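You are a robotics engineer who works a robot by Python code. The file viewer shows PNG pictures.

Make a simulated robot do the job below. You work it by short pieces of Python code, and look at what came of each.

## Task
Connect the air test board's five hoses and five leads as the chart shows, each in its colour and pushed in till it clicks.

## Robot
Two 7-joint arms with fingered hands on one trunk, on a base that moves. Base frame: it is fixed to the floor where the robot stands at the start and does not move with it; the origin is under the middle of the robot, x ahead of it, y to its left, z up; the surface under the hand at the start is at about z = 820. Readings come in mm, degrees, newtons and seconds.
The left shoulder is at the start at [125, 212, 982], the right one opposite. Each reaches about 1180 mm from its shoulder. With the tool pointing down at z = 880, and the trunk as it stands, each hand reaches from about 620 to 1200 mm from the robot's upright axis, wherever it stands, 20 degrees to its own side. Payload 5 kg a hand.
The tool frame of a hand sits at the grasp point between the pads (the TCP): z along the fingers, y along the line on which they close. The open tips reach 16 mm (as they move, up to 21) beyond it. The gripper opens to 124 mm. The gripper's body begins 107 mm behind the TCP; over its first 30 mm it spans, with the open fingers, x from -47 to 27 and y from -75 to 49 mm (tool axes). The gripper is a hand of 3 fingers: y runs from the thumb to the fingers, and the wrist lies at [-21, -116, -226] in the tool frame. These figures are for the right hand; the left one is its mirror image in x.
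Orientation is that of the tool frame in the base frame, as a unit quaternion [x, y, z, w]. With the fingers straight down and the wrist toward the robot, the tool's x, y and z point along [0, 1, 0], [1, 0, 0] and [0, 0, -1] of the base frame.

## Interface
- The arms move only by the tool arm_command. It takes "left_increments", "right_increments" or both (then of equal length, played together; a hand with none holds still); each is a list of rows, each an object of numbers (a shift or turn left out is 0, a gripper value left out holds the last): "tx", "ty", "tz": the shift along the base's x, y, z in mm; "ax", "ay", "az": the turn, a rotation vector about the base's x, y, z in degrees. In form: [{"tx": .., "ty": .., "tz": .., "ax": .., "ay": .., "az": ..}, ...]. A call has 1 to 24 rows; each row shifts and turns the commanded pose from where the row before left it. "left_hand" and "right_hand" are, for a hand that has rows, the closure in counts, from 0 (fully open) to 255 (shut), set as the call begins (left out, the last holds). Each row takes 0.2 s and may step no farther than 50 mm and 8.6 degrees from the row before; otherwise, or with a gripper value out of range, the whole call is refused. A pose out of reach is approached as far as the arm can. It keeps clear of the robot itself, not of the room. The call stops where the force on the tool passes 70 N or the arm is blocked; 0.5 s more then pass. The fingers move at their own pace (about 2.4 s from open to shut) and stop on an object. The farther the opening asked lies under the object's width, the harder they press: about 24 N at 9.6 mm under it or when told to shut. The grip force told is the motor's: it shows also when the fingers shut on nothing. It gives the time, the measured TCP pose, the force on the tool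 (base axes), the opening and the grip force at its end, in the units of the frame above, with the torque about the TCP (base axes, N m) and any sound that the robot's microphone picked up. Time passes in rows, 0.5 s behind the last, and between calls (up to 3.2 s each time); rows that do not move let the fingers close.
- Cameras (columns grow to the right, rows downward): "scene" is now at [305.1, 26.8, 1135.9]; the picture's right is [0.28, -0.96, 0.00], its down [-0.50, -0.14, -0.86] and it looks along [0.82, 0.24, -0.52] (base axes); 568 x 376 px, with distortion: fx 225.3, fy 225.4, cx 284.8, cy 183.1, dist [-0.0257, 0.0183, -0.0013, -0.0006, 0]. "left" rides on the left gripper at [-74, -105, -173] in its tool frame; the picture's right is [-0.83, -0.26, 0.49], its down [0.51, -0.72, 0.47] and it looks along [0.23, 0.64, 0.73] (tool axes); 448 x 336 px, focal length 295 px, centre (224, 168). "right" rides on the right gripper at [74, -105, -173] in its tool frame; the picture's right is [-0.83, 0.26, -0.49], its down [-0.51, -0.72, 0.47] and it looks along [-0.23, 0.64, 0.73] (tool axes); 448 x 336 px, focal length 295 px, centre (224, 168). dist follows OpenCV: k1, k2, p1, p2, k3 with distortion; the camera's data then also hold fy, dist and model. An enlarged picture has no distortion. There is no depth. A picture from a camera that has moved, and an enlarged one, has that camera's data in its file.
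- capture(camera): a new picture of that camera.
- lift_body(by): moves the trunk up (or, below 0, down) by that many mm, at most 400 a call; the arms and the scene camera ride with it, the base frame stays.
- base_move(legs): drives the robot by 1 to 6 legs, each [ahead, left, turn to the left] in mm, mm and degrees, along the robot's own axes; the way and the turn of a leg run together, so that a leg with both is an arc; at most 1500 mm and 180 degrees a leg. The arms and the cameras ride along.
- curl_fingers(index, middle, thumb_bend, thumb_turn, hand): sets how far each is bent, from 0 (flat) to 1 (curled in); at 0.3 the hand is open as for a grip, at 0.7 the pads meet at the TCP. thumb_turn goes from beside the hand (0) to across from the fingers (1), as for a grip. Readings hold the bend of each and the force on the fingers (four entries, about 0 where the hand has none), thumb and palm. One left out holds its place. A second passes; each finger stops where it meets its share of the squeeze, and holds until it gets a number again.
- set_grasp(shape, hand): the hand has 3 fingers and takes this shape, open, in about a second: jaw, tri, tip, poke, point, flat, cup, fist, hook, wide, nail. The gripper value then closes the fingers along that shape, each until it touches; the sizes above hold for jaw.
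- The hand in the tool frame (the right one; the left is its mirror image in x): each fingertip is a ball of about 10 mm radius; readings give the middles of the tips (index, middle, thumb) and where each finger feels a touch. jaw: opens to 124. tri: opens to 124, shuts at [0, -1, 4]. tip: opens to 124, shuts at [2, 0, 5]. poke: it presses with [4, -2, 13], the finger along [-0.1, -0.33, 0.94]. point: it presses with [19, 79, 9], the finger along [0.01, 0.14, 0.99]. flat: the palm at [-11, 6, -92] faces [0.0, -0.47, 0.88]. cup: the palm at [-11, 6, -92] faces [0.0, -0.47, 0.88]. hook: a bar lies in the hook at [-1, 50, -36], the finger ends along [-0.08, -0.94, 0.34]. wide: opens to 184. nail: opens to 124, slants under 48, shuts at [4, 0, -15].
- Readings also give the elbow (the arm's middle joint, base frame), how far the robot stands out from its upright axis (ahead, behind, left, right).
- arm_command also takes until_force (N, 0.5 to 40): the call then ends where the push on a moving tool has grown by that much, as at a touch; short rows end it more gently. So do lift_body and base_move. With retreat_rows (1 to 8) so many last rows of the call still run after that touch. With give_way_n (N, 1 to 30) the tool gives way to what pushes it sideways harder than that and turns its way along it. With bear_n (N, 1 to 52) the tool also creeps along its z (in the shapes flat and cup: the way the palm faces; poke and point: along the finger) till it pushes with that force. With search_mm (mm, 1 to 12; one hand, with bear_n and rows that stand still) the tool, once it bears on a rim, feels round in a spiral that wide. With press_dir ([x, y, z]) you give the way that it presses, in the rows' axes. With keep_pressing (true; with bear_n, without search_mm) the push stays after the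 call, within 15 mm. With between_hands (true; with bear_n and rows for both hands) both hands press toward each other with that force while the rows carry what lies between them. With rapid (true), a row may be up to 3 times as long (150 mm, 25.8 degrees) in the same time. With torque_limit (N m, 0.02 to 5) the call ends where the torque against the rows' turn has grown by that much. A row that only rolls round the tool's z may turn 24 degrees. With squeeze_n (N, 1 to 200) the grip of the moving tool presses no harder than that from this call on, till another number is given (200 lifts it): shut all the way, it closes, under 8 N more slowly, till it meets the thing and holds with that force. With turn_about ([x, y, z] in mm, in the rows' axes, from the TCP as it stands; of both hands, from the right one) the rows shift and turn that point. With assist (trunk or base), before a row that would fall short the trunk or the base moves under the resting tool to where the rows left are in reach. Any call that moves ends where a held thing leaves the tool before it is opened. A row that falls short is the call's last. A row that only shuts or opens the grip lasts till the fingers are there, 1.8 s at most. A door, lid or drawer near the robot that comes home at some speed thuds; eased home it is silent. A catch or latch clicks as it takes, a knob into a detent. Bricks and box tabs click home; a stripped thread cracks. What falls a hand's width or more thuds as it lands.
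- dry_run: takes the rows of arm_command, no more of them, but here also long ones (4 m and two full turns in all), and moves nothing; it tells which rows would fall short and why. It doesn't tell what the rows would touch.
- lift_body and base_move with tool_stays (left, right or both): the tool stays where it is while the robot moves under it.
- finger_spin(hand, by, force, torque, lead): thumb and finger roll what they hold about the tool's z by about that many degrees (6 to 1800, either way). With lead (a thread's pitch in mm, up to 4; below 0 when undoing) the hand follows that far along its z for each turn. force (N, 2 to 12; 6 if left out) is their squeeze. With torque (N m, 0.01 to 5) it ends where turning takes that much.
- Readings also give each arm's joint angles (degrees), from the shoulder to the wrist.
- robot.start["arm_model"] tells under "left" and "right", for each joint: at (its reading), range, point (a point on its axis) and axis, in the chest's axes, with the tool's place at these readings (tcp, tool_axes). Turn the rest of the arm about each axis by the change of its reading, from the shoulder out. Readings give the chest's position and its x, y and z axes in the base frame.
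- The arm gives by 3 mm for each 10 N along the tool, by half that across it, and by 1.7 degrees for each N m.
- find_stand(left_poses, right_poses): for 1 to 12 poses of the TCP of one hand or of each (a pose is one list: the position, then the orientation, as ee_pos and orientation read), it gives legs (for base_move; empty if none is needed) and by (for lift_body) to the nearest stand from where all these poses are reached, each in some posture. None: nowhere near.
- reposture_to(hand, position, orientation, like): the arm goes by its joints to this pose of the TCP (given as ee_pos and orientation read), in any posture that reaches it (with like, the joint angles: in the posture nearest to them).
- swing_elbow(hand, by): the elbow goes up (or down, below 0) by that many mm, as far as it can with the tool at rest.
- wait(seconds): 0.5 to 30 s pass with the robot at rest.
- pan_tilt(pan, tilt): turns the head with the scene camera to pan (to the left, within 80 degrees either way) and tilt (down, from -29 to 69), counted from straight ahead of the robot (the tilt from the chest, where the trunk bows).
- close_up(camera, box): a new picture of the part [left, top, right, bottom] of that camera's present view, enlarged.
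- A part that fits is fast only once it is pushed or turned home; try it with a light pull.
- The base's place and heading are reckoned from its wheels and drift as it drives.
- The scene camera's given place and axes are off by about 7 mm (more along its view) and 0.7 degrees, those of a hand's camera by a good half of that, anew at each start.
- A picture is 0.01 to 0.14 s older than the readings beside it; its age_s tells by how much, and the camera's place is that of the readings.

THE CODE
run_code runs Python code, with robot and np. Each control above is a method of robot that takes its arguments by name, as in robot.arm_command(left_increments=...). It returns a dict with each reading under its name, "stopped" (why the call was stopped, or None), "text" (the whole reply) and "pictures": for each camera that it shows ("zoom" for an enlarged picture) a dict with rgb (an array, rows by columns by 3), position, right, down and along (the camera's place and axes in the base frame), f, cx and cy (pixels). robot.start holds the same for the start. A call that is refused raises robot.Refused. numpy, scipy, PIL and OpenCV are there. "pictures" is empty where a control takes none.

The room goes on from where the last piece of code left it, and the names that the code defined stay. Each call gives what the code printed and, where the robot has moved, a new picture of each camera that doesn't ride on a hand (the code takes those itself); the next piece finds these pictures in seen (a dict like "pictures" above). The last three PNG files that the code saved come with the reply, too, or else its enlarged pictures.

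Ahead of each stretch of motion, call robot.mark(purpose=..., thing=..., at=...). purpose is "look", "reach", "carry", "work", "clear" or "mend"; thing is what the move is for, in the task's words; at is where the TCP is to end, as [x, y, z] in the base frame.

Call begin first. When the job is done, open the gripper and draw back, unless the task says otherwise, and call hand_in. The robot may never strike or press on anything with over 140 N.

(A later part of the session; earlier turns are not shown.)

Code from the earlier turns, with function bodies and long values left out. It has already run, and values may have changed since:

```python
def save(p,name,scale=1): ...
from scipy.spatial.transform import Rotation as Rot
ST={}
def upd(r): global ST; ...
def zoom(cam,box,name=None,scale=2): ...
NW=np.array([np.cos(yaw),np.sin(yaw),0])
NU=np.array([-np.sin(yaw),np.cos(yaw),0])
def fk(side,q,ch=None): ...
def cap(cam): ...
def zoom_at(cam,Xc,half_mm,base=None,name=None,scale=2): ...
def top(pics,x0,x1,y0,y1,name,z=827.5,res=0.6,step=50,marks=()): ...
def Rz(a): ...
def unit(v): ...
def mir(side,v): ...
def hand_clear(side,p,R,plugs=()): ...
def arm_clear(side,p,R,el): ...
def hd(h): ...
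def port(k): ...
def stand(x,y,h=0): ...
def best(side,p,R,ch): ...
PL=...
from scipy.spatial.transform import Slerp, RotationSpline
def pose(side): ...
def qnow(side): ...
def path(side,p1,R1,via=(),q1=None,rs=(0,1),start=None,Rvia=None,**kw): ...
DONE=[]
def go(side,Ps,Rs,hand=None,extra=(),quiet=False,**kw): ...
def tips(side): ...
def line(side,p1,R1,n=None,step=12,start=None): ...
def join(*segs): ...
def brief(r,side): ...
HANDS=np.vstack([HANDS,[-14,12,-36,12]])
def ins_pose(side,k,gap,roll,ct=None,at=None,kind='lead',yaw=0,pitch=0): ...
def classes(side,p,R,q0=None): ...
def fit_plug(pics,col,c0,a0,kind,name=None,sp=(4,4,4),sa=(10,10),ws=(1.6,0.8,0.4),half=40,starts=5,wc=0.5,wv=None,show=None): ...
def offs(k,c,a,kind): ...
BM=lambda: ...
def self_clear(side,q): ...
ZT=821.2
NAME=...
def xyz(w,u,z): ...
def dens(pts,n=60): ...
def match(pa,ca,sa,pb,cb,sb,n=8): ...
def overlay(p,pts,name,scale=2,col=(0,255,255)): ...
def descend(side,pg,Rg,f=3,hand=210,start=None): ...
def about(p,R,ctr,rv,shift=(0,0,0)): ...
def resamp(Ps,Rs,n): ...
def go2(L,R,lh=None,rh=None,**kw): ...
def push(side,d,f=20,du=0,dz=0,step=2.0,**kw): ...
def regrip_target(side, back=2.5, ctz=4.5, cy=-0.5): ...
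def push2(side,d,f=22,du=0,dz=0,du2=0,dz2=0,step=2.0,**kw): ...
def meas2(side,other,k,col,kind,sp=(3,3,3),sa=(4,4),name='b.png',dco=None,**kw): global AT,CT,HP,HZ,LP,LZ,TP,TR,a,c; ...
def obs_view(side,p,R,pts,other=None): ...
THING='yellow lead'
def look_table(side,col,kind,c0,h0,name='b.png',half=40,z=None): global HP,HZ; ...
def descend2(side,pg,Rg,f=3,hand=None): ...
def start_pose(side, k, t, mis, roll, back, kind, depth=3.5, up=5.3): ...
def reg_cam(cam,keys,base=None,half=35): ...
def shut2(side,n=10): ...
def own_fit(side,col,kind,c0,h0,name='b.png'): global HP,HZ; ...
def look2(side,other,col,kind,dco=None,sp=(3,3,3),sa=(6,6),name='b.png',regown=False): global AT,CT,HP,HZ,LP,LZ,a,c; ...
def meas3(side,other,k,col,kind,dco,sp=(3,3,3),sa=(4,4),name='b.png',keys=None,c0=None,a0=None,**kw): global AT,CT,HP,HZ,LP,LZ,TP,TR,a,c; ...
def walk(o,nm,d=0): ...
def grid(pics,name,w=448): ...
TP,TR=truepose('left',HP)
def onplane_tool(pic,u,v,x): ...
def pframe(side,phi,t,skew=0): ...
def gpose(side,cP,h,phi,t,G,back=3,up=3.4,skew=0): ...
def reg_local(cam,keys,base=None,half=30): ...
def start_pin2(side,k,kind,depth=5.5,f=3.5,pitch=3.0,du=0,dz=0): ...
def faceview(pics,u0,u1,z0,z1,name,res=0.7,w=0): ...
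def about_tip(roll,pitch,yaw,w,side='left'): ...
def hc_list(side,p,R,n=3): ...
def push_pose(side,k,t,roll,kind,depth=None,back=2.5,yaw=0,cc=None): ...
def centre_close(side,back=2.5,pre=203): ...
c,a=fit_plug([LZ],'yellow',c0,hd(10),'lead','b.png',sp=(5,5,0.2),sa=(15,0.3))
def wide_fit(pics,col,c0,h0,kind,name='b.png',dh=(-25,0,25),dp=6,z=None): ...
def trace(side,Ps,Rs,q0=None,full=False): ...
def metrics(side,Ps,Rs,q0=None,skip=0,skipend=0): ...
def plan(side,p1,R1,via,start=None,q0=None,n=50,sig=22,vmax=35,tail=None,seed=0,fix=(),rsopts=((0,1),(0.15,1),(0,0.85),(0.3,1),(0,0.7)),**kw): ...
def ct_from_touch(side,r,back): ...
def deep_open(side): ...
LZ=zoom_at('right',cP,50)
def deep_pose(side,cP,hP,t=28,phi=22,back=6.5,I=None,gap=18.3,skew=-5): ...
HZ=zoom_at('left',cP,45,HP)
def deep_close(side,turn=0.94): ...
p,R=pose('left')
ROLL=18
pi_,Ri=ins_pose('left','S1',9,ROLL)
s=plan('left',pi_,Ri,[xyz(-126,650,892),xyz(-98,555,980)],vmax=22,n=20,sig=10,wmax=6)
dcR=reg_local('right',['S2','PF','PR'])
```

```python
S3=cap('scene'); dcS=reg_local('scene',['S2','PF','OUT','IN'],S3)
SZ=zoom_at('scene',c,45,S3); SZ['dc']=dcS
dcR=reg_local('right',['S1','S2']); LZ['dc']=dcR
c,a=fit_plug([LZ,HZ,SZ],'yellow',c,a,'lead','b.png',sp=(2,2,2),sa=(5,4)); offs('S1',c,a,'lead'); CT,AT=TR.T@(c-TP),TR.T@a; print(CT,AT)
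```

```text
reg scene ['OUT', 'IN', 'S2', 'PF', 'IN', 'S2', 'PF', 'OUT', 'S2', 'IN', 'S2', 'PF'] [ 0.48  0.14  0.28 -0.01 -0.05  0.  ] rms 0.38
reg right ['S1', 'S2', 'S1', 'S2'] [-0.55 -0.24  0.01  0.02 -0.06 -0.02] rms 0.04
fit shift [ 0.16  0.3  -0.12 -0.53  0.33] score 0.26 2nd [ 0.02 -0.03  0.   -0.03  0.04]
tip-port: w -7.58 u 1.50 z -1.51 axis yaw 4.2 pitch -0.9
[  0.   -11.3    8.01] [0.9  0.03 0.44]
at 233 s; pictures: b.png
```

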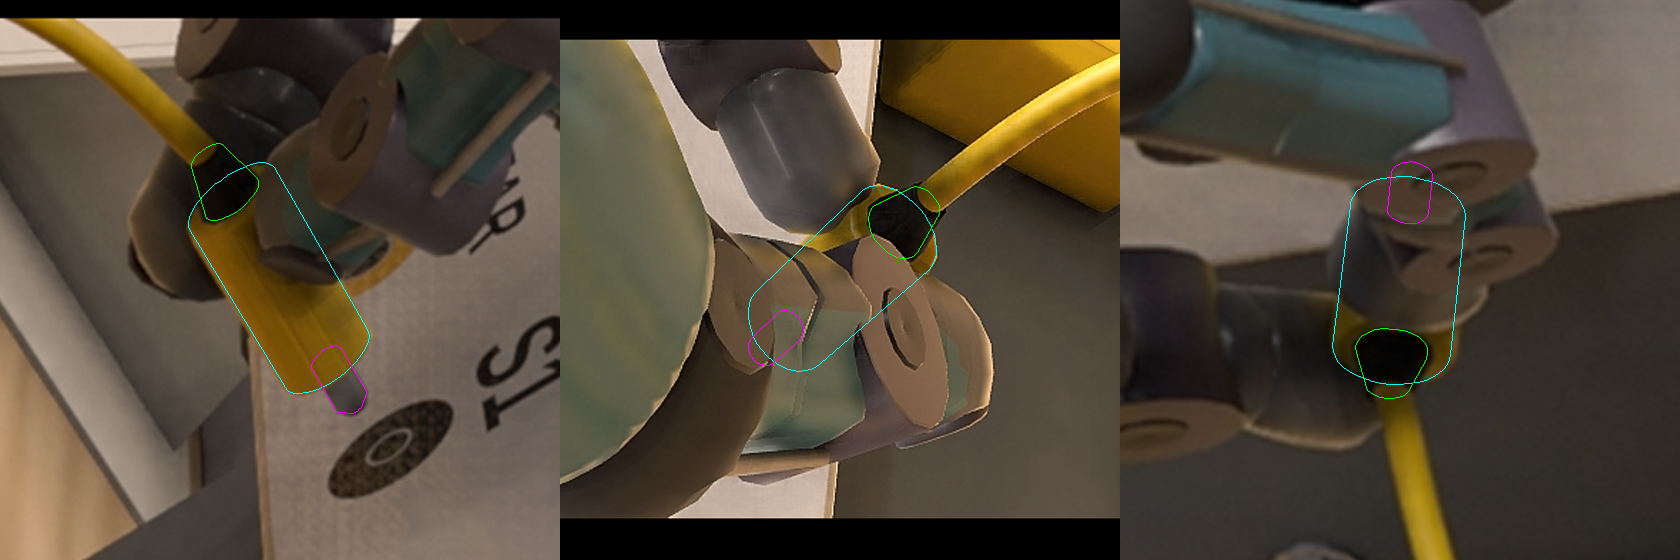

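```python
r=start_pin2('left','S1','lead',depth=6,f=5,pitch=0.3,du=0.4)
dcR=reg_local('right',['S2','PF'])
meas3('left','right','S1','yellow','lead',dcR,sp=(2,2,2),sa=(4,4))
```

```text
clear {'table': (174, 11), 'board': (14, 13), 'chart': (102, 6), 'plugs': (197, 12)}
t 235.1 stop: stopped in row 8 (left hand): the force on the tool changed by as much as was asked; the commanded pose now lies on the row's line, as far along as the tool got []
 p [969.9, 625.9, 992.3] F [0.3, 0.6, 1.3] M [0.05, -0.02, 0.02] open 13.1 grip 13.7
 q [74.0, 74.1, -78.8, 97.9, 144.2, -35.0, -105.4] el [470.4, 943.3, 1277.0] tips [[-8.5, -1.4, -5.1], [11.8, -4.8, -57.3], [-10.0, -27.2, 5.6]] ff [14.2, 0.0, 0.1, 0.0, 13.6, 0.1] touch [[-7.9, -6.0, 0.6], None, [-8.8, -19.1, 5.2]]
 F [0.35 0.57 1.3 ]
reg right ['S2', 'PF', 'S2', 'PF'] [-0.58 -0.14 -0.1   0.05 -0.04 -0.  ] rms 0.17
reg left ['A1', 'A1', 'B1', 'A1', 'B1', 'A2', 'B2', 'B1', 'A2', 'B2', 'COIL', 'B1', 'A2', 'B2', 'COIL', 'A2', 'B2', 'COIL', 'PF', 'CR', 'S3', 'CR', 'S3', 'S3', 'X1', 'X3', 'X5'] [ 0.52  0.23 -1.15 -0.08  0.06 -0.01] rms 0.11
true-read [-0.82  1.17 -0.49]
fit shift [-1.9  -0.43  1.13  1.48  0.1 ] score 0.30 2nd [-0.02 -0.01 -0.01 -0.12  0.07]
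tip-port: w 3.20 u 1.04 z -0.31 axis yaw 1.6 pitch 0.1
CT [ -1.31 -10.55   6.35] AT [0.9  0.   0.43]
at 235 s; pictures: scene, b.png
```

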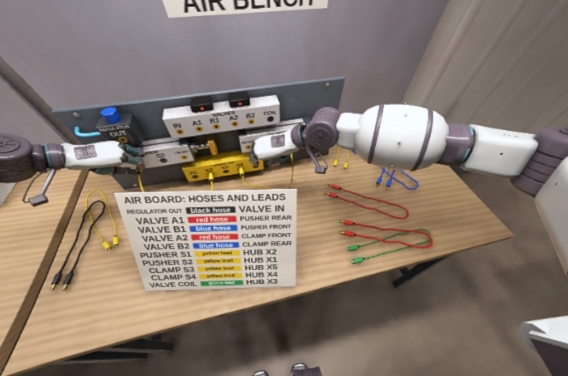

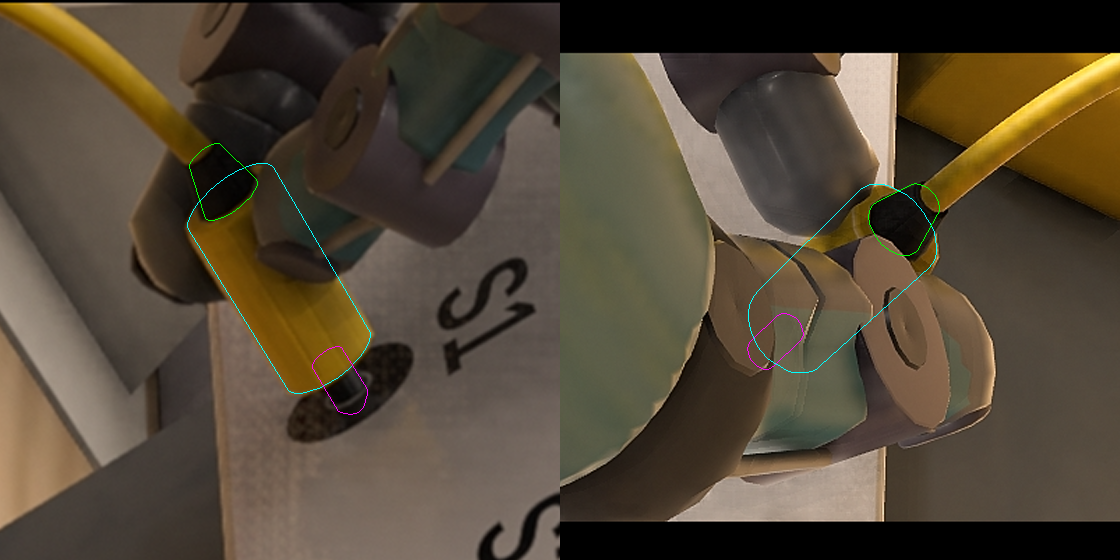

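```python
robot.mark(purpose='work',thing='yellow lead: push home in PUSHER S1',at=list((pose('left')[0]+NW*8).round()))
r=upd(robot.curl_fingers(hand='left',thumb_bend=0.72,index=0.84)); brief(r,'left'); print(np.array(r['left_force'])@BM())
dcR=reg_local('right',['S2','PF'])
CT0=CT.copy(); CT,_=ct_from_touch('left',r,7)
meas3('left','right','S1','yellow','lead',dcR,sp=(2,2,2),sa=(4,4))
```

```text
t 235.9 stop:  []
 p [970.4, 626.3, 991.8] F [0.5, 2.3, -0.4] M [0.04, -0.04, 0.04] open 12.6 grip 20.9
 q [74.0, 74.1, -78.8, 97.9, 144.2, -35.0, -105.4] el [470.4, 943.3, 1277.0] tips [[-9.4, 1.5, -4.6], [11.8, -4.8, -57.3], [-10.6, -25.1, 6.3]] ff [20.4, 0.1, 0.0, 0.0, 20.6, 0.0] touch [[-11.4, -4.0, 1.6], None, [-9.7, -18.6, 5.1]]
[ 0.71  2.25 -0.4 ]
reg right ['S2', 'PF', 'S2', 'PF'] [-0.64 -0.15 -0.12  0.06 -0.04  0.  ] rms 0.19
reg left ['A1', 'A1', 'B1', 'A1', 'B1', 'A2', 'B2', 'B1', 'A2', 'B2', 'COIL', 'B1', 'A2', 'B2', 'COIL', 'A2', 'B2', 'COIL', 'PF', 'CR', 'S3', 'CR', 'S3', 'S3', 'X1', 'X3', 'X5'] [ 0.6   0.29 -1.28 -0.08  0.04 -0.01] rms 0.12
true-read [-0.89  1.3  -0.52]
fit shift [ 2.04 -1.07  1.19  1.47  0.75] score 0.30 2nd [ 0.03 -0.03  0.01 -0.1   0.03]
tip-port: w 3.01 u 0.64 z -0.29 axis yaw 3.1 pitch 0.8
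CT [-2.   -9.05  6.29] AT [ 0.91 -0.02  0.41]
at 236 s; pictures: scene, b.png
```

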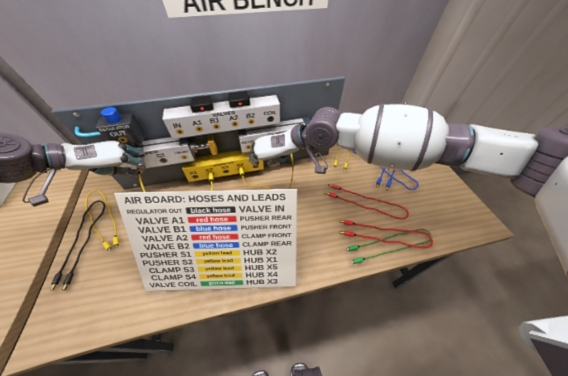

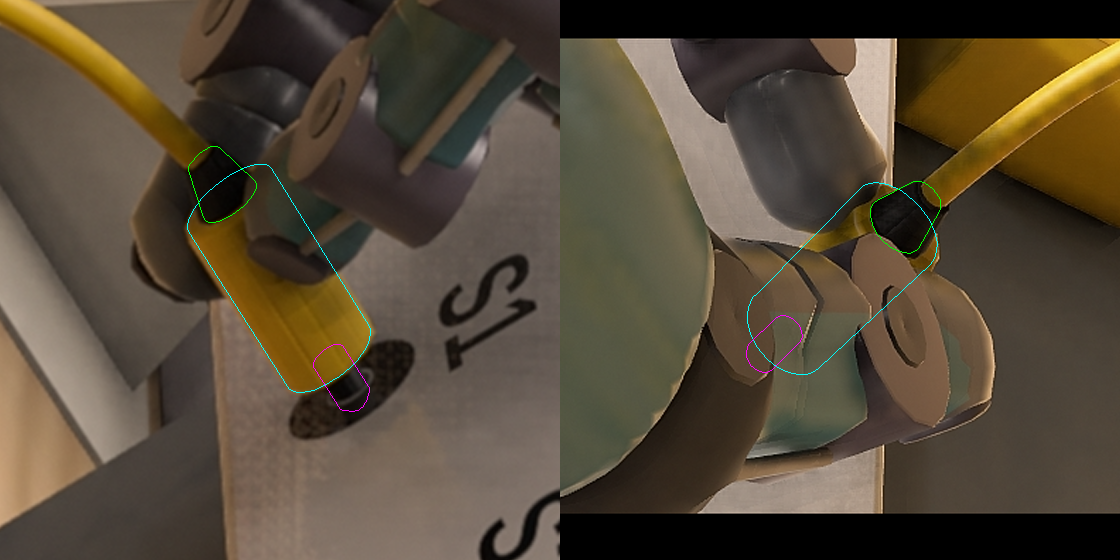

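```python
r=push2('left',12,f=20,du=1.8,dz=-0.4,du2=0.6); print(r.get('left_touch'))
dcR=reg_local('right',['S2','PF'])
meas3('left','right','S1','yellow','lead',dcR,sp=(3,2,2),sa=(4,4))
```

```text
stop None ['heard: snap'] F(wuz) [-8.88  0.61  2.  ] M [0.04, 0.07, 0.04] open 12.2 grip 21.4 p [978.9, 627.9, 992.1] tips [-9.3, 1.5, -4.6] [-12.9, -24.2, 4.6] ff [22.7, 0.0, 0.0, 0.0, 20.1, 0.0]
[[-11.6, -2.6, 1.0], None, [-13.0, -15.6, 5.3]]
reg right ['S2', 'PF', 'S2', 'PF'] [ 0.21 -1.16 -0.08  0.08  0.03 -0.  ] rms 0.18
reg left ['IN', 'A1', 'A1', 'B1', 'A2', 'A1', 'B1', 'A2', 'B2', 'A1', 'B1', 'A2', 'B2', 'COIL', 'B1', 'A2', 'B2', 'COIL', 'A2', 'B2', 'COIL', 'PF', 'CR', 'S3', 'CR', 'S3', 'CF', 'S3', 'CF', 'X1', 'X3', 'X5'] [ 0.98 -1.13 -1.64 -0.05  0.08  0.01] rms 0.34
true-read [-2.25  0.46 -0.16]
fit shift [-1.51 -0.54 -0.44 -0.02  0.84] score 0.30 2nd [-0.02  0.05  0.06  0.18  0.25]
tip-port: w 8.72 u -0.07 z 0.13 axis yaw 2.7 pitch 1.4
CT [-3.62 -8.68  6.22] AT [ 0.92 -0.01  0.4 ]
at 238 s; pictures: scene, b.png
```

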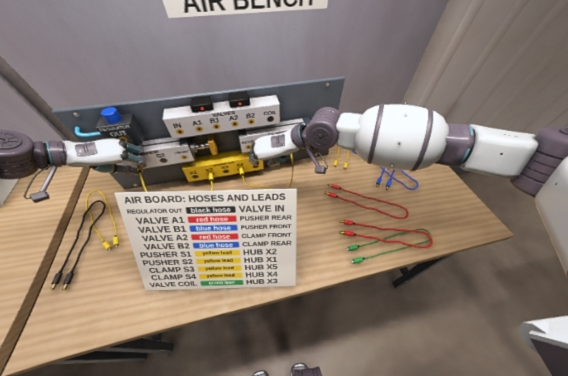

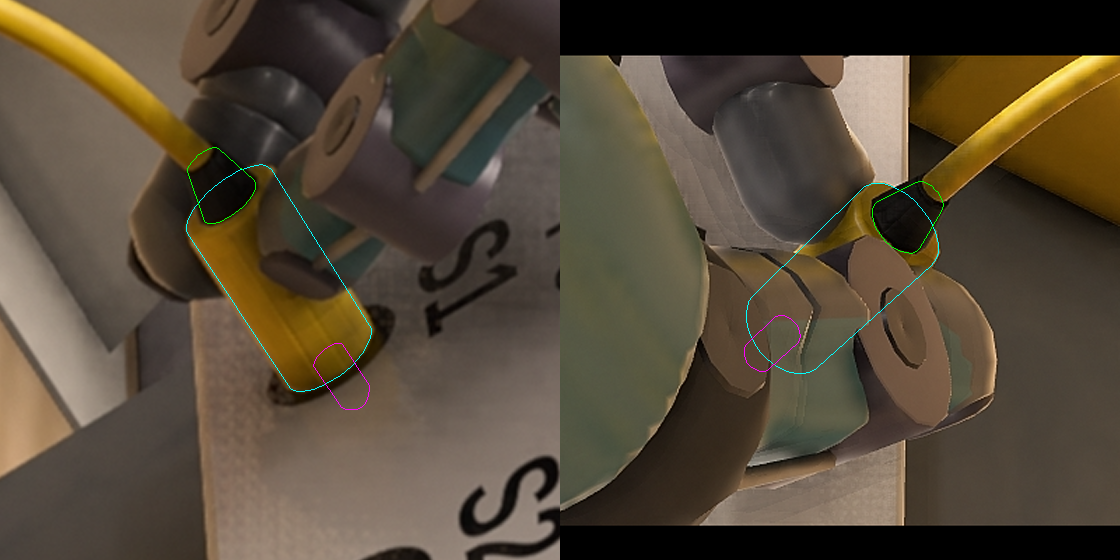

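```python
robot.mark(purpose='work',thing='yellow lead: light pull at PUSHER S1',at=list((pose('left')[0]-NW*5).round()))
r=push('left',-7.5,f=14,step=2.5)
DONE.append('S1')
S3=cap('scene'); dcS=reg_local('scene',['S2','PF','OUT','IN'],S3); S3['dc']=dcS
Z1=zoom('scene',[30,170,160,300]); Z1['dc']=dcS
top([Z1],660,1060,640,940,'a.png',res=0.45)
I0={'left':np.array([-8.2,-5.4,-6.6]),'right':np.array([8.2,-5.4,-6.6])}
def feas(x,y,h,sides=('left','right'),stands=(500,400,282,130,0),t=28):
    for side in sides:
        pg,Rg,_,_=deep_pose(side,np.array([x,y,ZT+7]),h,I=I0[side],t=t); hc=hand_clear(side,pg,Rg,DONE); out=[]
        for by in stands:
            b=best(side,pg,Rg,stand(296.5,by)); out.append('%d:%s'%(by,'--' if b is None else '%d/%d'%(b[0],b[1])))
        print((x,y,h),side,'board',hc['board'],'chart',hc['chart'],' '.join(out))
for nm,(s_,x,y,h) in PL.items():
    if nm[:2] in ('y1','y3'): continue
    print(nm); feas(x,y,h)
```

```text
stop None [] F(wuz) [ 4.41 -0.1   1.4 ] M [0.03, -0.02, -0.02] open 12.3 grip 21.0 p [976.5, 628.2, 993.2] tips [-9.3, 1.5, -4.6] [-11.8, -24.0, 5.1] ff [22.9, 0.1, 0.0, 0.1, 19.8, 0.0]
reg scene ['OUT', 'IN', 'S2', 'PF', 'IN', 'S2', 'PF', 'OUT', 'S2', 'IN', 'S2', 'PF'] [ 0.67  0.26 -0.02 -0.   -0.05  0.  ] rms 0.43
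y2a
(1045, -48, 152) left board (-17, 5) chart (408, 5) 500:-- 400:-- 282:-- 130:-- 0:9/3
(1045, -48, 152) right board (-4, 16) chart (409, 16) 500:-- 400:1/11 282:12/10 130:22/11 0:27/12
y2b
(1025, -87, 152) left board (-15, 8) chart (410, 5) 500:-- 400:-- 282:-- 130:-- 0:31/12
(1025, -87, 152) right board (32, 16) chart (417, 16) 500:-- 400:43/15 282:54/20 130:63/23 0:68/24
g1
(683, 3, 95) left board (270, 7) chart (198, 17) 500:-- 400:-- 282:21/5 130:57/18 0:62/20
(683, 3, 95) right board (310, 16) chart (183, 13) 500:224/37 400:223/28 282:221/21 130:221/17 0:218/19
g2
(643, 1, 95) left board (308, 7) chart (187, 13) 500:-- 400:-- 282:11/5 130:63/16 0:69/19
(643, 1, 95) right board (349, 16) chart (190, 13) 500:216/33 400:224/24 282:221/17 130:220/13 0:220/15
r1a
(731, -2, 72) left board (240, 7) chart (213, 11) 500:-- 400:-- 282:21/5 130:53/19 0:60/20
(731, -2, 72) right board (301, 16) chart (162, 13) 500:224/39 400:223/30 282:222/22 130:221/18 0:219/20
r1b
(771, -12, 72) left board (205, 7) chart (225, 16) 500:-- 400:-- 282:20/5 130:58/19 0:66/22
(771, -12, 72) right board (265, 16) chart (174, 7) 500:221/44 400:220/35 282:222/27 130:219/23 0:219/25
r2a
(892, 10, 58) left board (114, 7) chart (204, 16) 500:-- 400:-- 282:28/7 130:67/21 0:63/23
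(892, 10, 58) right board (162, 16) chart (188, 7) 500:217/54 400:219/46 282:217/39 130:211/36 0:206/39
r2b
(925, -13, 58) left board (94, 7) chart (238, 16) 500:-- 400:-- 282:17/5 130:64/22 0:83/24
(925, -13, 58) right board (142, 16) chart (224, 7) 500:197/52 400:199/52 282:200/45 130:196/41 0:194/43
bAa
(1102, -155, 33) left board (114, 11) chart (409, 16) 500:-- 400:-- 282:-- 130:-- 0:64/19
(1102, -155, 33) right board (53, 13) chart (426, 7) 500:147/24 400:164/49 282:175/58 130:184/64 0:189/60
bAb
(1127, -197, 25) left board (146, 16) chart (444, 16) 500:-- 400:-- 282:-- 130:-- 0:58/13
(1127, -197, 25) right board (70, 7) chart (464, 16) 500:-- 400:175/37 282:190/56 130:202/66 0:208/60
bBa
(928, -190, 143) left board (123, 8) chart (418, 7) 500:-- 400:-- 282:-- 130:-- 0:94/13
(928, -190, 143) right board (167, 16) chart (437, 16) 500:110/26 400:121/30 282:203/26 130:212/30 0:217/32
bBb
(910, -222, 146) left board (158, 8) chart (426, 7) 500:-- 400:-- 282:-- 130:-- 0:93/11
(910, -222, 146) right board (199, 16) chart (454, 16) 500:200/22 400:114/32 282:221/26 130:221/29 0:221/31
y4a
(803, 767, -140) left board (85, 14) chart (183, 16) 500:143/34 400:143/31 282:140/28 130:132/28 0:96/27
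(803, 767, -140) right board (99, 4) chart (172, 5) 500:19/6 400:-- 282:-- 130:-- 0:--
y4b
(815, 741, -160) left board (25, 14) chart (145, 16) 500:91/28 400:92/27 282:93/26 130:90/28 0:60/27
(815, 741, -160) right board (49, 16) chart (142, 7) 500:32/9 400:-20/0 282:-- 130:-- 0:--
ka
(717, 868, 180) left board (137, 14) chart (205, 16) 500:220/25 400:219/26 282:217/28 130:198/32 0:148/38
(717, 868, 180) right board (169, 14) chart (155, 7) 500:20/4 400:-- 282:-- 130:-- 0:--
kb
(714, 837, 180) left board (119, 14) chart (174, 16) 500:204/25 400:205/25 282:198/27 130:178/31 0:137/37
(714, 837, 180) right board (155, 14) chart (125, 7) 500:23/6 400:-- 282:-- 130:-- 0:--
at 239 s; pictures: scene, a.png
```

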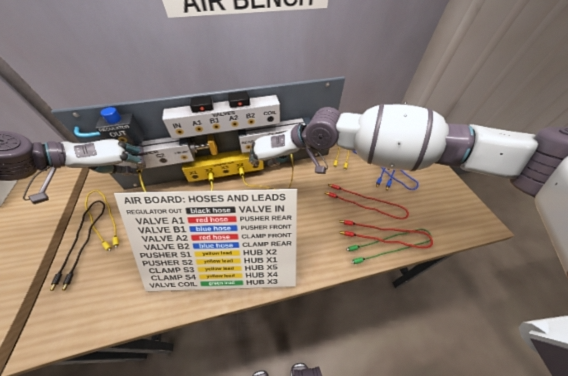

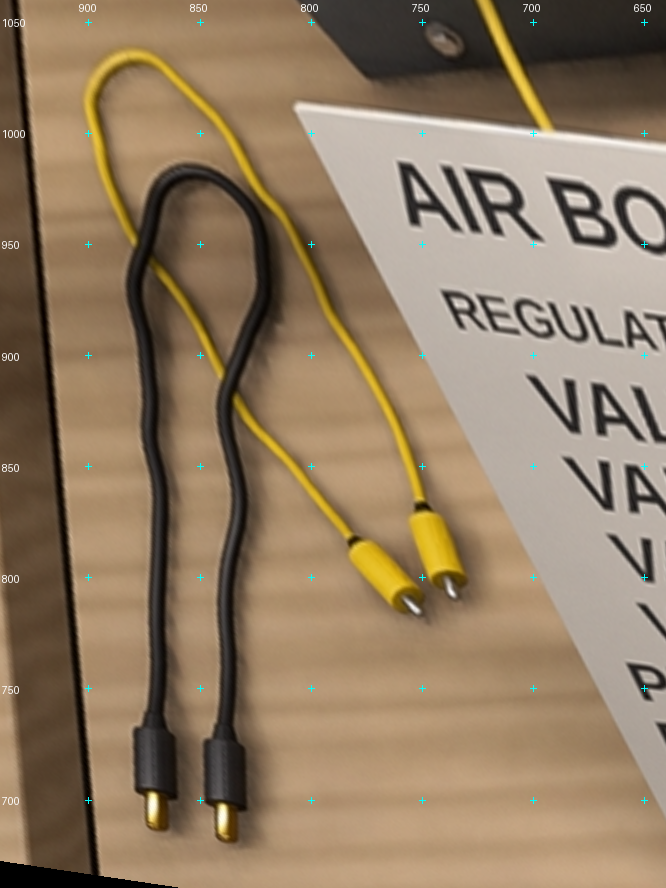

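```python
SZ=zoom_at('scene',np.array([808,755,828.]),45,S3); SZ['dc']=dcS
cB,hB=wide_fit([SZ],'yellow',[813,742],-165,'lead','a.png',dh=(0,),dp=3); cA,hA=wide_fit([SZ],'yellow',[802,767],-140,'lead','b.png',dh=(0,),dp=3)
pg,Rg,ct,at=deep_pose('left',cB,hB,I=I0['left'])
p,R=pose('left'); p2=p-R[:,2]*38-NW*8+R[:,1]*2
q1=trace('left',*line('left',p2,R,3))[-1]
def rmid(R0,R1,yaw,n=2):
    # rotations that go from R0 to R1 by way of a given total yaw (deg)
    Rr=Rz(np.radians(-yaw))@R1; sl=Slerp([0,1],Rot.from_matrix([R0,Rr]))
    return [Rz(np.radians(yaw*f))@sl(f).as_matrix() for f in np.linspace(0,1,n+2)[1:-1]]
for yaw in (hB-5,hB-5+360):
    s=path('left',pg+[0,0,20],Rg,via=[p2+[-40,80,20],pg+[-10,20,110]],start=(p2,R),Rvia=rmid(R,Rg,yaw),vmax=35,wmax=8.4,ease=1.5); print(yaw); trace('left',*s,q1)
print(classes('left',pg,Rg))
```

```text
plug [811.85 742.13 828.22] heading -158.8 score 0.41
plug [800.12 765.13 828.21] heading -137.1 score 0.41
n 3 {'board': (6, 13, 'r0'), 'plugs': (22, 11, 'r0'), 'margin': (20, 5, 'r0'), 'self': (47, 0, 'r2')} dq 1 q [  75.   78.  -78.  102.  143.  -36. -103.]
-163.78258471964145
n 21 {'table': (25, 12, 'r21'), 'board': (27, 13, 'r0'), 'plugs': (52, 11, 'r0'), 'margin': (0, 7, 'r13'), 'self': (33, 0, 'r5')} dq 18 q [  61.   67.  -58.  114.   93. -110. -172.]
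196.21741528035855
n 26 {'table': (25, 12, 'r26'), 'board': (-1, 14, 'r24'), 'chart': (-7, 14, 'r13'), 'plugs': (36, 14, 'r21'), 'arm-chart': (58, 0, 'r17'), 'margin': (5, 6, 'r20'), 'self': (47, 0, 'r0')} dq 35 q [  65.   66.  -72.   91.   81. -104.  128.]
[array([ 82.8 ,  65.61, -98.29,  89.76,  87.75, -93.79, 128.  ]), array([ 82.8 ,  65.61, -98.29,  89.76, -92.25,  93.79, -52.  ]), array([ 106.93,   -7.85,  133.05,   89.76,   44.82,   53.84, -130.  ]), array([ 106.93,   -7.85,  133.05,   89.76, -135.18,  -53.84,   50.  ])]
at 239 s; pictures: a.png, b.png
```

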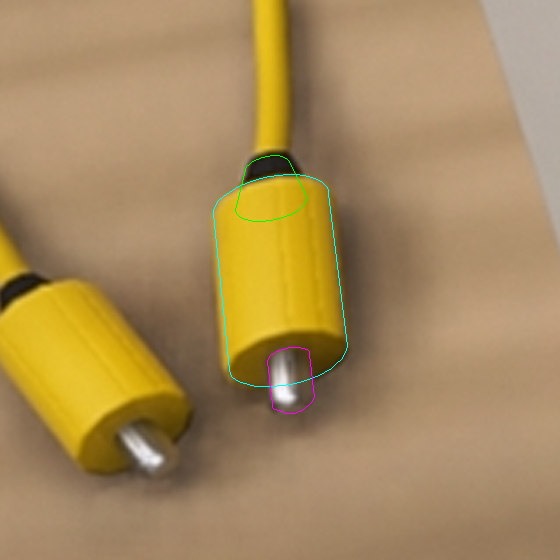

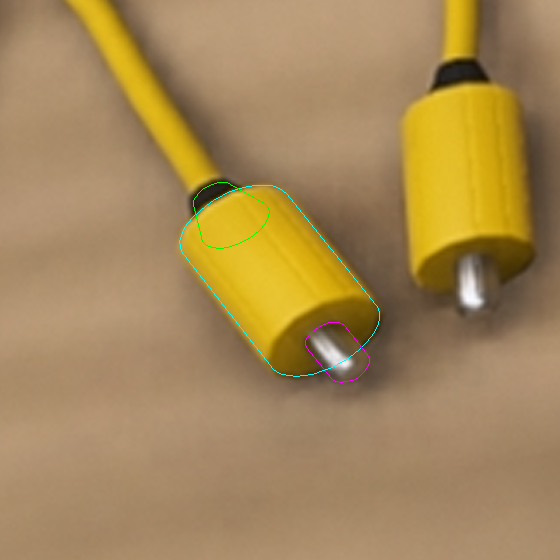

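```python
def release(side,k,dist=38,extra=None,hand=165):
    p,R=pose(side); p1=p+NW*1.5; p2=p1-R[:,2]*dist-NW*8-R[:,1]*4
    robot.mark(purpose='clear',thing=THING+' at '+NAME[k],at=list(p2.round()))
    s=join((np.array([p,p1,p1]),np.array([R]*3)),line(side,p2,R,3,start=(p1,R)))
    return go(side,*s,hand=hand)
r=release('left','S1')
p,R=pose('left'); q0=qnow('left')
ph=pg+[0,0,22]
cl=classes('left',ph,Rg); print(cl)
qF=[q for q in cl if q[5]>0 and q[2]<0][0]
for v in ([p+[-50,90,40],ph+[20,60,150]],[p+[-40,120,60],ph+[30,80,200]]):
    s=path('left',ph,Rg,via=v,q1=qF,vmax=40,wmax=8.4,ease=1.5); Q=trace('left',*s)
print(Q.round()[::2])
```

```text
t 240.2 stop:  []
 p [950.6, 643.2, 1023.0] F [0.8, 0.4, 0.7] M [0.02, -0.03, -0.01] open 43.8 grip 0.1
 q [73.9, 77.9, -76.6, 100.9, 143.7, -36.7, -103.4] el [441.7, 953.0, 1295.0] tips [[-2.4, 33.4, 4.7], [11.8, -4.8, -57.3], [-0.4, -32.5, 3.8]] ff [0.0, 0.1, 0.0, 0.0, 0.1, 0.1] touch None
[array([  86.24,   66.41, -100.26,   91.23,   89.06,  -95.01,  128.41]), array([  86.24,   66.41, -100.26,   91.23,  -90.94,   95.01,  -51.59]), array([ 108.91,   -8.52,  132.42,   91.23,   44.08,   54.74, -130.48]), array([ 108.91,   -8.52,  132.42,   91.23, -135.92,  -54.74,   49.52])]
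n 30 {'table': (27, 12, 'r30'), 'board': (27, 13, 'r0'), 'chart': (54, 6, 'r5'), 'plugs': (55, 11, 'r0'), 'margin': (0, 5, 'r16'), 'self': (47, 0, 'r0')} dq 47 q [  76.   45. -145.   26. -164.  -86.   57.]
n 30 {'table': (27, 12, 'r30'), 'board': (27, 13, 'r0'), 'plugs': (55, 11, 'r0'), 'margin': (0, 5, 'r16'), 'self': (47, 0, 'r0')} dq 56 q [  79.   44. -147.   26. -164.  -89.   60.]
[[  74.   78.  -77.  101.  144.  -37. -103.]
 [  77.   82.  -80.  108.  127.  -28.  -95.]
 [  79.   87.  -84.  117.   96.  -17.  -76.]
 [  76.   91.  -86.  122.   33.   -8.  -30.]
 [  91.   93. -107.  122.  -66.  -11.   50.]
 [  89.   94. -112.  117. -109.  -24.   76.]
 [  86.   93. -113.  109. -132.  -39.   84.]
 [  84.   90. -113.   99. -149.  -53.   87.]
 [  85.   87. -113.   89. -164.  -65.   89.]
 [ 109.   77. -146.   78. -164.  -78.   79.]
 [ 101.   66. -146.   63. -164.  -89.   72.]
 [  90.   55. -146.   42. -164. -103.   67.]
 [  81.   48. -146.   26. -164. -109.   66.]
 [  80.   46. -147.   26. -164. -103.   64.]
 [  79.   45. -147.   26. -164.  -96.   63.]
 [  79.   44. -147.   26. -164.  -89.   60.]]
at 240 s; pictures: scene
```

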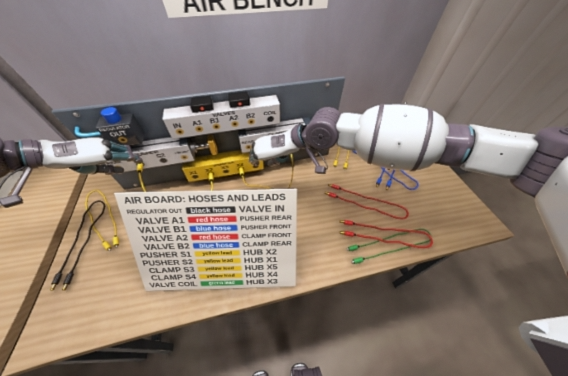

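```python
def jtrace(side,qa,qb,n=24,full=False):
    worst={}
    for i,f in enumerate(np.linspace(0,1,n+1)):
        q=qa+(qb-qa)*f; P,R,pts,_=fk(side,q); hc=hand_clear(side,P,R,DONE)
        d={k:(v[0],v[1]) for k,v in hc.items()}; d['arm']=(int(arm_clear(side,P,R,pts[3][None])[0]),0); d['self']=(int(self_clear(side,q)),0)
        if full and i%2==0: print(i,P.round(),R[:,2].round(2),d)
        for k,v in d.items():
            if k not in worst or v[0]<worst[k][0]: worst[k]=(v[0],v[1],i)
    print(worst)
for hh in (60,110):
    pt=pg+[0,15,hh]; qF=[q for q in classes('left',pt,Rg) if q[5]>0 and q[2]<0][0]; print(qF.round())
    jtrace('left',q0,qF,full=(hh==60))
```

```text
[  98.   68. -111.   93.  -87.   95.  -53.]
0 [ 950.  643. 1022.] [ 0.47 -0.26 -0.84] {'table': (203, 11), 'board': (28, 13), 'chart': (94, 6), 'plugs': (54, 11), 'arm': (185, 0), 'self': (47, 0)}
2 [1000.  693. 1000.] [ 0.63 -0.   -0.77] {'table': (186, 11), 'board': (-6, 12), 'chart': (137, 6), 'plugs': (27, 12), 'arm': (178, 0), 'self': (55, 0)}
4 [1047.  732. 1012.] [ 0.79  0.18 -0.59] {'table': (192, 12), 'board': (-20, 12), 'chart': (175, 4), 'plugs': (49, 8), 'arm': (172, 0), 'self': (64, 0)}
6 [1086.  747. 1048.] [ 0.92  0.24 -0.32] {'table': (211, 14), 'board': (-13, 7), 'chart': (174, 16), 'plugs': (69, 8), 'arm': (166, 0), 'self': (72, 0)}
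8 [1106.  733. 1093.] [ 0.99  0.17 -0.04] {'table': (215, 14), 'board': (-24, 10), 'chart': (170, 16), 'plugs': (88, 8), 'arm': (160, 0), 'self': (79, 0)}
10 [1104.  692. 1130.] [ 0.98 -0.02  0.2 ] {'table': (225, 14), 'board': (-25, 7), 'chart': (167, 16), 'plugs': (94, 8), 'arm': (154, 0), 'self': (86, 0)}
12 [1078.  638. 1145.] [ 0.89 -0.29  0.35] {'table': (237, 14), 'board': (-37, 8), 'chart': (163, 0), 'plugs': (85, 8), 'arm': (149, 0), 'self': (91, 0)}
14 [1032.  585. 1130.] [ 0.73 -0.58  0.37] {'table': (229, 8), 'board': (-21, 11), 'chart': (132, 5), 'plugs': (65, 8), 'arm': (144, 0), 'self': (94, 0)}
16 [ 972.  553. 1086.] [ 0.51 -0.82  0.25] {'table': (189, 8), 'board': (10, 11), 'chart': (91, 5), 'plugs': (34, 8), 'arm': (139, 0), 'self': (96, 0)}
18 [ 910.  555. 1023.] [ 0.26 -0.97  0.02] {'table': (141, 8), 'board': (27, 14), 'chart': (78, 7), 'plugs': (40, 6), 'arm': (134, 0), 'self': (97, 0)}
20 [855. 597. 957.] [ 0.02 -0.96 -0.28] {'table': (98, 12), 'board': (22, 14), 'chart': (84, 13), 'plugs': (53, 10), 'arm': (130, 0), 'self': (96, 0)}
22 [817. 675. 907.] [-0.18 -0.79 -0.58] {'table': (64, 12), 'board': (24, 14), 'chart': (118, 11), 'plugs': (95, 10), 'arm': (125, 0), 'self': (94, 0)}
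24 [800. 776. 888.] [-0.31 -0.48 -0.82] {'table': (66, 12), 'board': (38, 14), 'chart': (160, 16), 'plugs': (133, 14), 'arm': (121, 0), 'self': (92, 0)}
{'table': (60, 12, 23), 'board': (-37, 8, 12), 'chart': (78, 7, 18), 'plugs': (27, 12, 2), 'arm': (121, 0, 24), 'self': (47, 0, 0)}
[ 112.   68. -124.   95.  -82.   95.  -53.]
{'table': (108, 12, 23), 'board': (-34, 6, 11), 'chart': (59, 7, 18), 'plugs': (30, 12, 2), 'arm': (125, 0, 24), 'self': (47, 0, 0)}
at 240 s; pictures: none, as the robot has not moved
```

```python
ph=pg+[0,0,22]
yawtot=hB-5+360
s=plan('left',ph,Rg,[p+[-60,130,10],ph+[10,90,110]],Rvia=rmid(R,Rg,yawtot),vmax=40,wmax=8.5,ease=1.2,n=40,sig=30,tail=(pg,Rg),rsopts=((0,1),))
Q=trace('left',*s); print(Q.round()[::3])
```

```text
rs (0, 1) via [array([-146.,  676., 1117.]), array([-271.,  938.,  949.])]
n 25 {'table': (27, 12, 'r25'), 'board': (27, 13, 'r0'), 'chart': (57, 14, 'r15'), 'plugs': (55, 11, 'r0'), 'margin': (11, 4, 'r9'), 'self': (47, 0, 'r0')} dq 31 q [  74.   67.  -84.   91.   84. -100.  128.]
n 25 {'table': (27, 12, 'r25'), 'board': (27, 13, 'r0'), 'chart': (57, 14, 'r15'), 'plugs': (55, 11, 'r0'), 'margin': (11, 4, 'r9'), 'self': (47, 0, 'r0')} dq 31 q [  74.   67.  -84.   91.   84. -100.  128.]
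[[  74.   78.  -77.  101.  144.  -37. -103.]
 [  80.   88.  -84.  116.  106.  -19.  -56.]
 [  82.   94.  -86.  127.   41.  -30.   18.]
 [  83.   95.  -88.  132.   27.  -54.   43.]
 [  82.   91.  -89.  131.   29.  -76.   57.]
 [  82.   85.  -89.  123.   38.  -92.   72.]
 [  80.   80.  -89.  113.   51. -100.   87.]
 [  78.   75.  -87.  103.   66. -102.  105.]
 [  75.   68.  -84.   93.   81. -101.  124.]]
at 240 s; pictures: none, as the robot has not moved
```

```python
robot.mark(purpose='reach',thing='yellow lead (plug for HUB X1)',at=list(pg.round()))
r=deep_open('left')
r=go('left',s[0][:25],s[1][:25])
HP=cap('left'); HZ=zoom_at('left',cB,45,HP); cP,hP=wide_fit([HZ],'yellow',cB,hB,'lead',dh=(0,),dp=3)
pg,Rg,ct,at=deep_pose('left',cP,hP,I=I0['left']); print(pg-pose('left')[0])
save(HP,'a.png')
```

```text
241.5 [0.76, 0.93, 0.54, 0.94] [[-7.9, -6.1, -5.9], [11.8, -4.8, -57.3], [-14.0, -44.8, 3.9]]
t 246.9 stop:  []
 p [791.5, 778.4, 858.1] F [-0.2, 1.1, 0.1] M [0.02, 0.0, 0.02] open 25.5 grip 0.0
 q [74.9, 68.3, -84.8, 93.4, 80.7, -101.1, 124.0] el [509.7, 923.4, 1256.4] tips [[-7.8, -6.7, -6.1], [12.5, -3.9, -57.0], [-14.0, -44.8, 3.9]] ff [0.0, 0.0, 0.1, 0.0, 0.0, 0.1] touch None
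plug [811.2  744.69 828.26] heading -159.9 score 0.43
[  8.17 -14.73 -30.24]
at 247 s; pictures: scene, b.png, a.png
```

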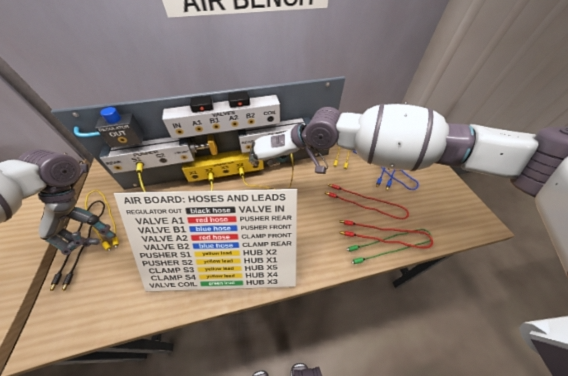

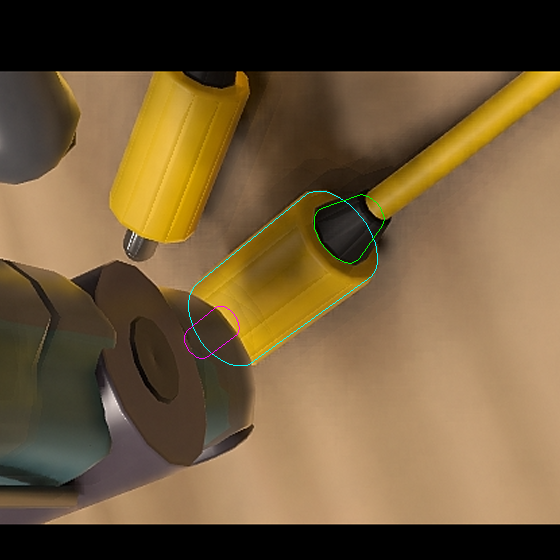

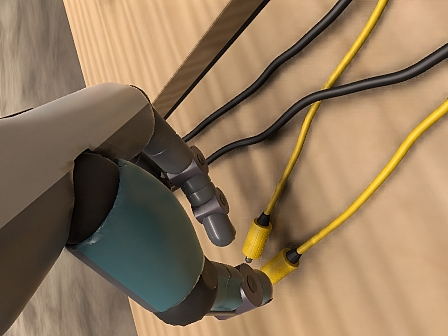

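```python
cB,hB=cP,hP
HZ=zoom_at('left',cA,45,HP); cA,hA=wide_fit([HZ],'yellow',cA+[0,2,0],hA,'lead',dh=(0,),dp=3)
pg,Rg,ct,at=deep_pose('left',cA,hA,I=I0['left'],back=7.5)
def seg_dist(P,c_,h_,l0=-14,l1=14):
    a_=hd(h_); s_=np.clip((P-c_)@a_,l0,l1); return np.linalg.norm(P-c_-a_*s_)
Tt=np.array(ST['left_fingertips'][2])
for back in (0,6,12,16):
    P=pg-hd(hA)*back+Rg@Tt; print(back,'thumb h',(P[2]-ZT).round(1),'to B barrel',seg_dist(P,cB,hB).round(1),'cone',seg_dist(P,cB,hB,-23,-14).round(1),'to A',seg_dist(P,cA,hA,-23,14).round(1))
Q=trace('left',*line('left',pg,Rg,5))
```

```text
plug [799.75 767.81 828.24] heading -137.2 score 0.65
0 thumb h 11.7 to B barrel 10.6 cone 10.3 to A 23.1
6 thumb h 11.7 to B barrel 14.8 cone 12.4 to A 23.1
12 thumb h 11.7 to B barrel 19.9 cone 15.3 to A 23.2
16 thumb h 11.7 to B barrel 23.5 cone 18.0 to A 23.6
n 5 {'table': (5, 12, 'r5'), 'board': (30, 14, 'r0'), 'margin': (13, 6, 'r0')} dq 3 q [ 70.  70. -83.  89.  93. -94. 142.]
at 247 s; pictures: b.png
```

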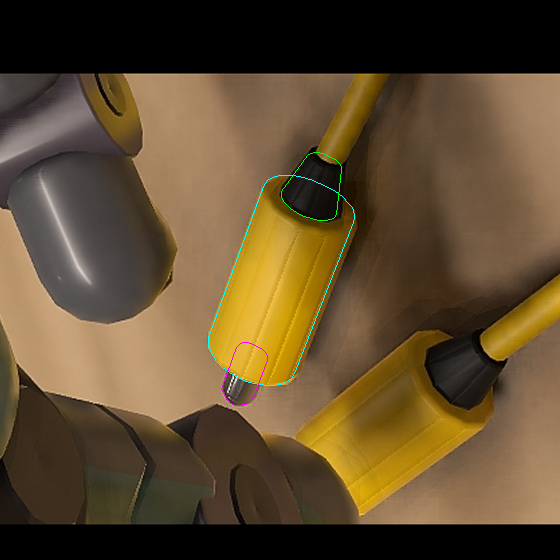

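```python
cP,hP=cA,hA
lat=hd(hP-90)   # toward the index side for the left hand
pa=pg-hd(hP)*13+lat*4; pb=pg+lat*1.5
robot.mark(purpose='reach',thing='yellow lead (plug for HUB X1)',at=list(pg.round()))
r=go('left',*line('left',pa+[0,0,16],Rg,4))
HP=cap('left'); HZ=zoom_at('left',cP,45,HP); cP,hP=wide_fit([HZ],'yellow',cP,hP,'lead',dh=(0,),dp=2)
pg,Rg,ct,at=deep_pose('left',cP,hP,I=I0['left'],back=7.5); pa=pg-hd(hP)*13+lat*4; pb=pg+lat*1.5
s=join(line('left',pa+[0,0,2.5],Rg,3),line('left',pb+[0,0,2],Rg,3,start=(pa+[0,0,2.5],Rg)),line('left',pb-[0,0,4],Rg,5,start=(pb+[0,0,2],Rg)))
r=go('left',*s,until_force=2.5); print(np.array(tips('left'))[[0,2],2]-ZT,pose('left')[0]-pb)
save(zoom_at('left',cP,45),'a.png')
```

```text
t 248.1 stop:  []
 p [790.0, 794.1, 844.5] F [0.1, -0.3, -0.2] M [0.0, 0.0, -0.01] open 25.5 grip 0.0
 q [71.7, 70.7, -83.0, 88.0, 93.6, -95.3, 140.8] el [487.6, 930.2, 1259.0] tips [[-7.8, -6.7, -6.1], [12.5, -3.9, -57.0], [-14.0, -44.8, 3.9]] ff [0.1, 0.1, 0.0, 0.1, 0.0, 0.0] touch None
plug [799.35 765.99 828.23] heading -137.4 score 0.27
t 250.6 stop: stopped in row 10 (left hand): the force on the tool changed by as much as was asked; the commanded pose now lies on the row's line, as far along as the tool go []
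 p [780.8, 780.4, 826.9] F [-0.8, -1.5, 3.1] M [0.01, -0.05, 0.0] open 26.1 grip 1.3
 q [70.0, 70.4, -83.1, 89.2, 93.3, -93.6, 141.4] el [487.6, 930.0, 1251.2] tips [[-7.6, -6.0, -6.7], [12.5, -3.9, -57.0], [-14.0, -44.8, 3.9]] ff [2.6, 0.0, 0.0, 0.0, 0.0, 0.0] touch [[-14.9, -1.7, 1.4], None, None]
[ 9.59 10.77] [-0.35 -0.49 -0.96]
at 251 s; pictures: scene, b.png, a.png
```

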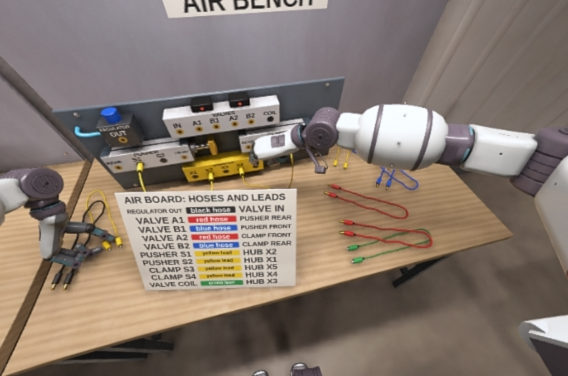

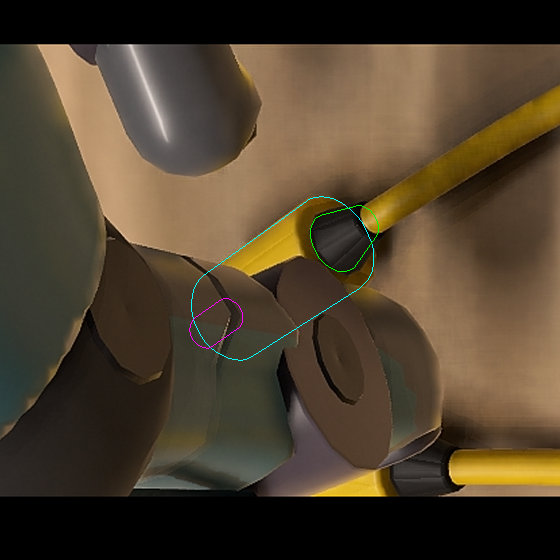

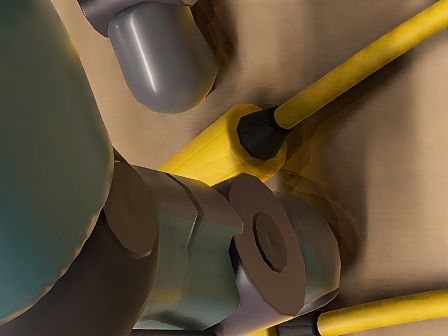

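```python
r=deep_close('left')
if r['left_grip_force']>6:
    robot.mark(purpose='carry',thing='yellow lead to HUB X1',at=list((port('X1')-NW*30).round()))
    r=upd(robot.arm_command(left_increments=[{'tz':4},{'tz':6},{'tz':10,'tx':3},{'tz':12,'tx':6}])); brief(r,'left')
    AT=at; CT,AT=ct_from_touch('left',r,7); print(CT,AT)
    p,R=pose('left'); HZ=zoom_at('left',p+R@CT,40); S3=cap('scene'); SZ=zoom_at('scene',p+R@CT,45,S3); SZ['dc']=dcS
    c,a=fit_plug([HZ,SZ],'yellow',p+R@CT,R@at,'lead','b.png',sp=(2.5,1.5,1.5),sa=(6,6)); CT,AT=R.T@(c-p),R.T@a; print(CT,AT,'knuckle',(mir('left',HANDS[13,:3])-CT)@AT)
    save(zoom('scene',[20,170,170,300]),'a.png')
```

```text
t 252.4 stop:  []
 p [780.6, 780.6, 826.7] F [-0.6, 0.0, 2.2] M [-0.06, -0.06, -0.03] open 15.5 grip 14.5
 q [69.9, 70.5, -83.1, 89.2, 93.3, -93.5, 141.3] el [487.6, 930.0, 1251.2] tips [[-7.9, -7.1, -8.5], [12.5, -3.9, -57.0], [-8.0, -33.8, 6.1]] ff [13.8, 0.0, 0.0, 0.0, 15.8, 0.1] touch [[-9.8, -11.6, 1.6], None, [-9.1, -27.6, 5.7]]
[0.77, 0.93, 0.7, 0.97] [11.07  8.1 ]
t 253.7 stop:  []
 p [789.3, 779.4, 857.7] F [-1.3, 0.7, 0.9] M [-0.03, 0.01, -0.02] open 15.5 grip 14.1
 q [71.7, 71.0, -81.6, 90.3, 94.0, -96.7, 142.2] el [487.7, 933.6, 1257.5] tips [[-8.7, -7.3, -7.7], [12.5, -3.9, -57.0], [-9.2, -34.7, 7.0]] ff [14.2, 0.0, 0.0, 0.0, 13.9, 0.1] touch [[-12.4, -12.0, 1.1], None, [-9.4, -26.0, 3.0]]
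[ -4.68 -17.57   4.93] [0.89 0.2  0.41]
fit shift [ 1.19 -1.24  2.58  3.8   6.31] score 0.23 2nd [ 0.05 -0.   -0.05  0.06 -0.08]
[ -2.33 -17.15   2.95] [ 0.92 -0.    0.39] knuckle -0.5847689608526015
at 254 s; pictures: scene, b.png, a.png
```

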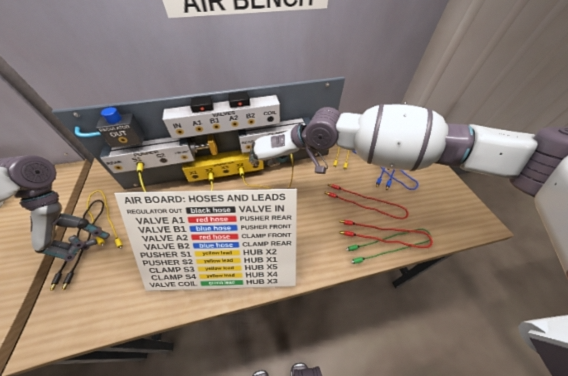

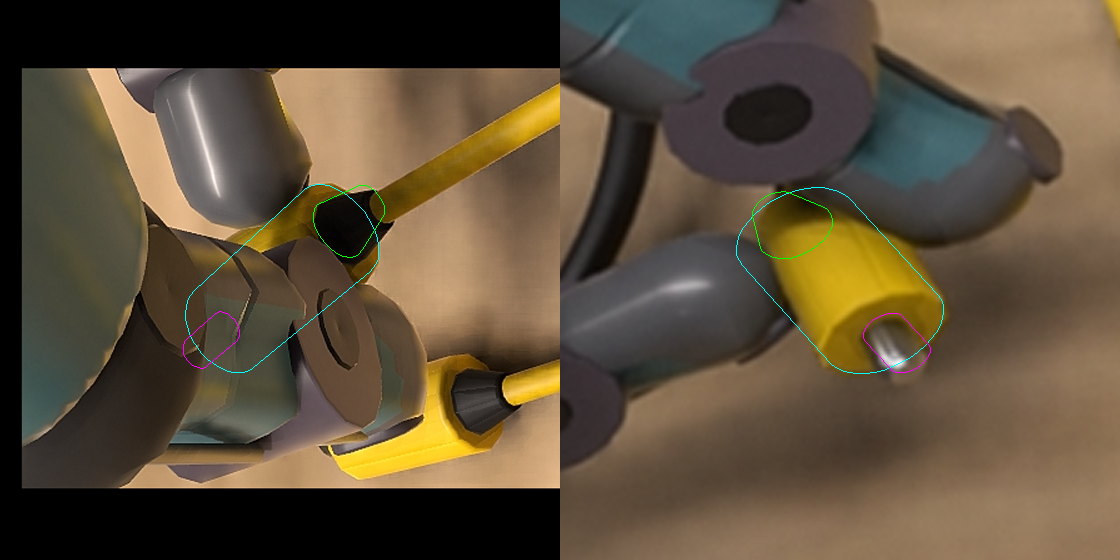

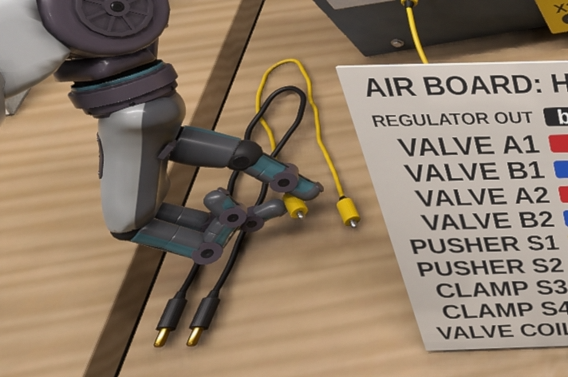

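```python
LP=cap('right'); dcR=reg_local('right',['S2','PF','X3']); LP['dc']=dcR
Zr=zoom('right',[90,0,290,150],'a.png'); Zr['dc']=dcR
Zs=zoom('scene',[110,140,230,220],'b.png'); Zs['dc']=dcS
```

```text
reg right ['S2', 'PF', 'S2', 'PF', 'X3'] [ 0.41 -0.3   0.25  0.01  0.06  0.06] rms 0.12
at 254 s; pictures: a.png, b.png
```

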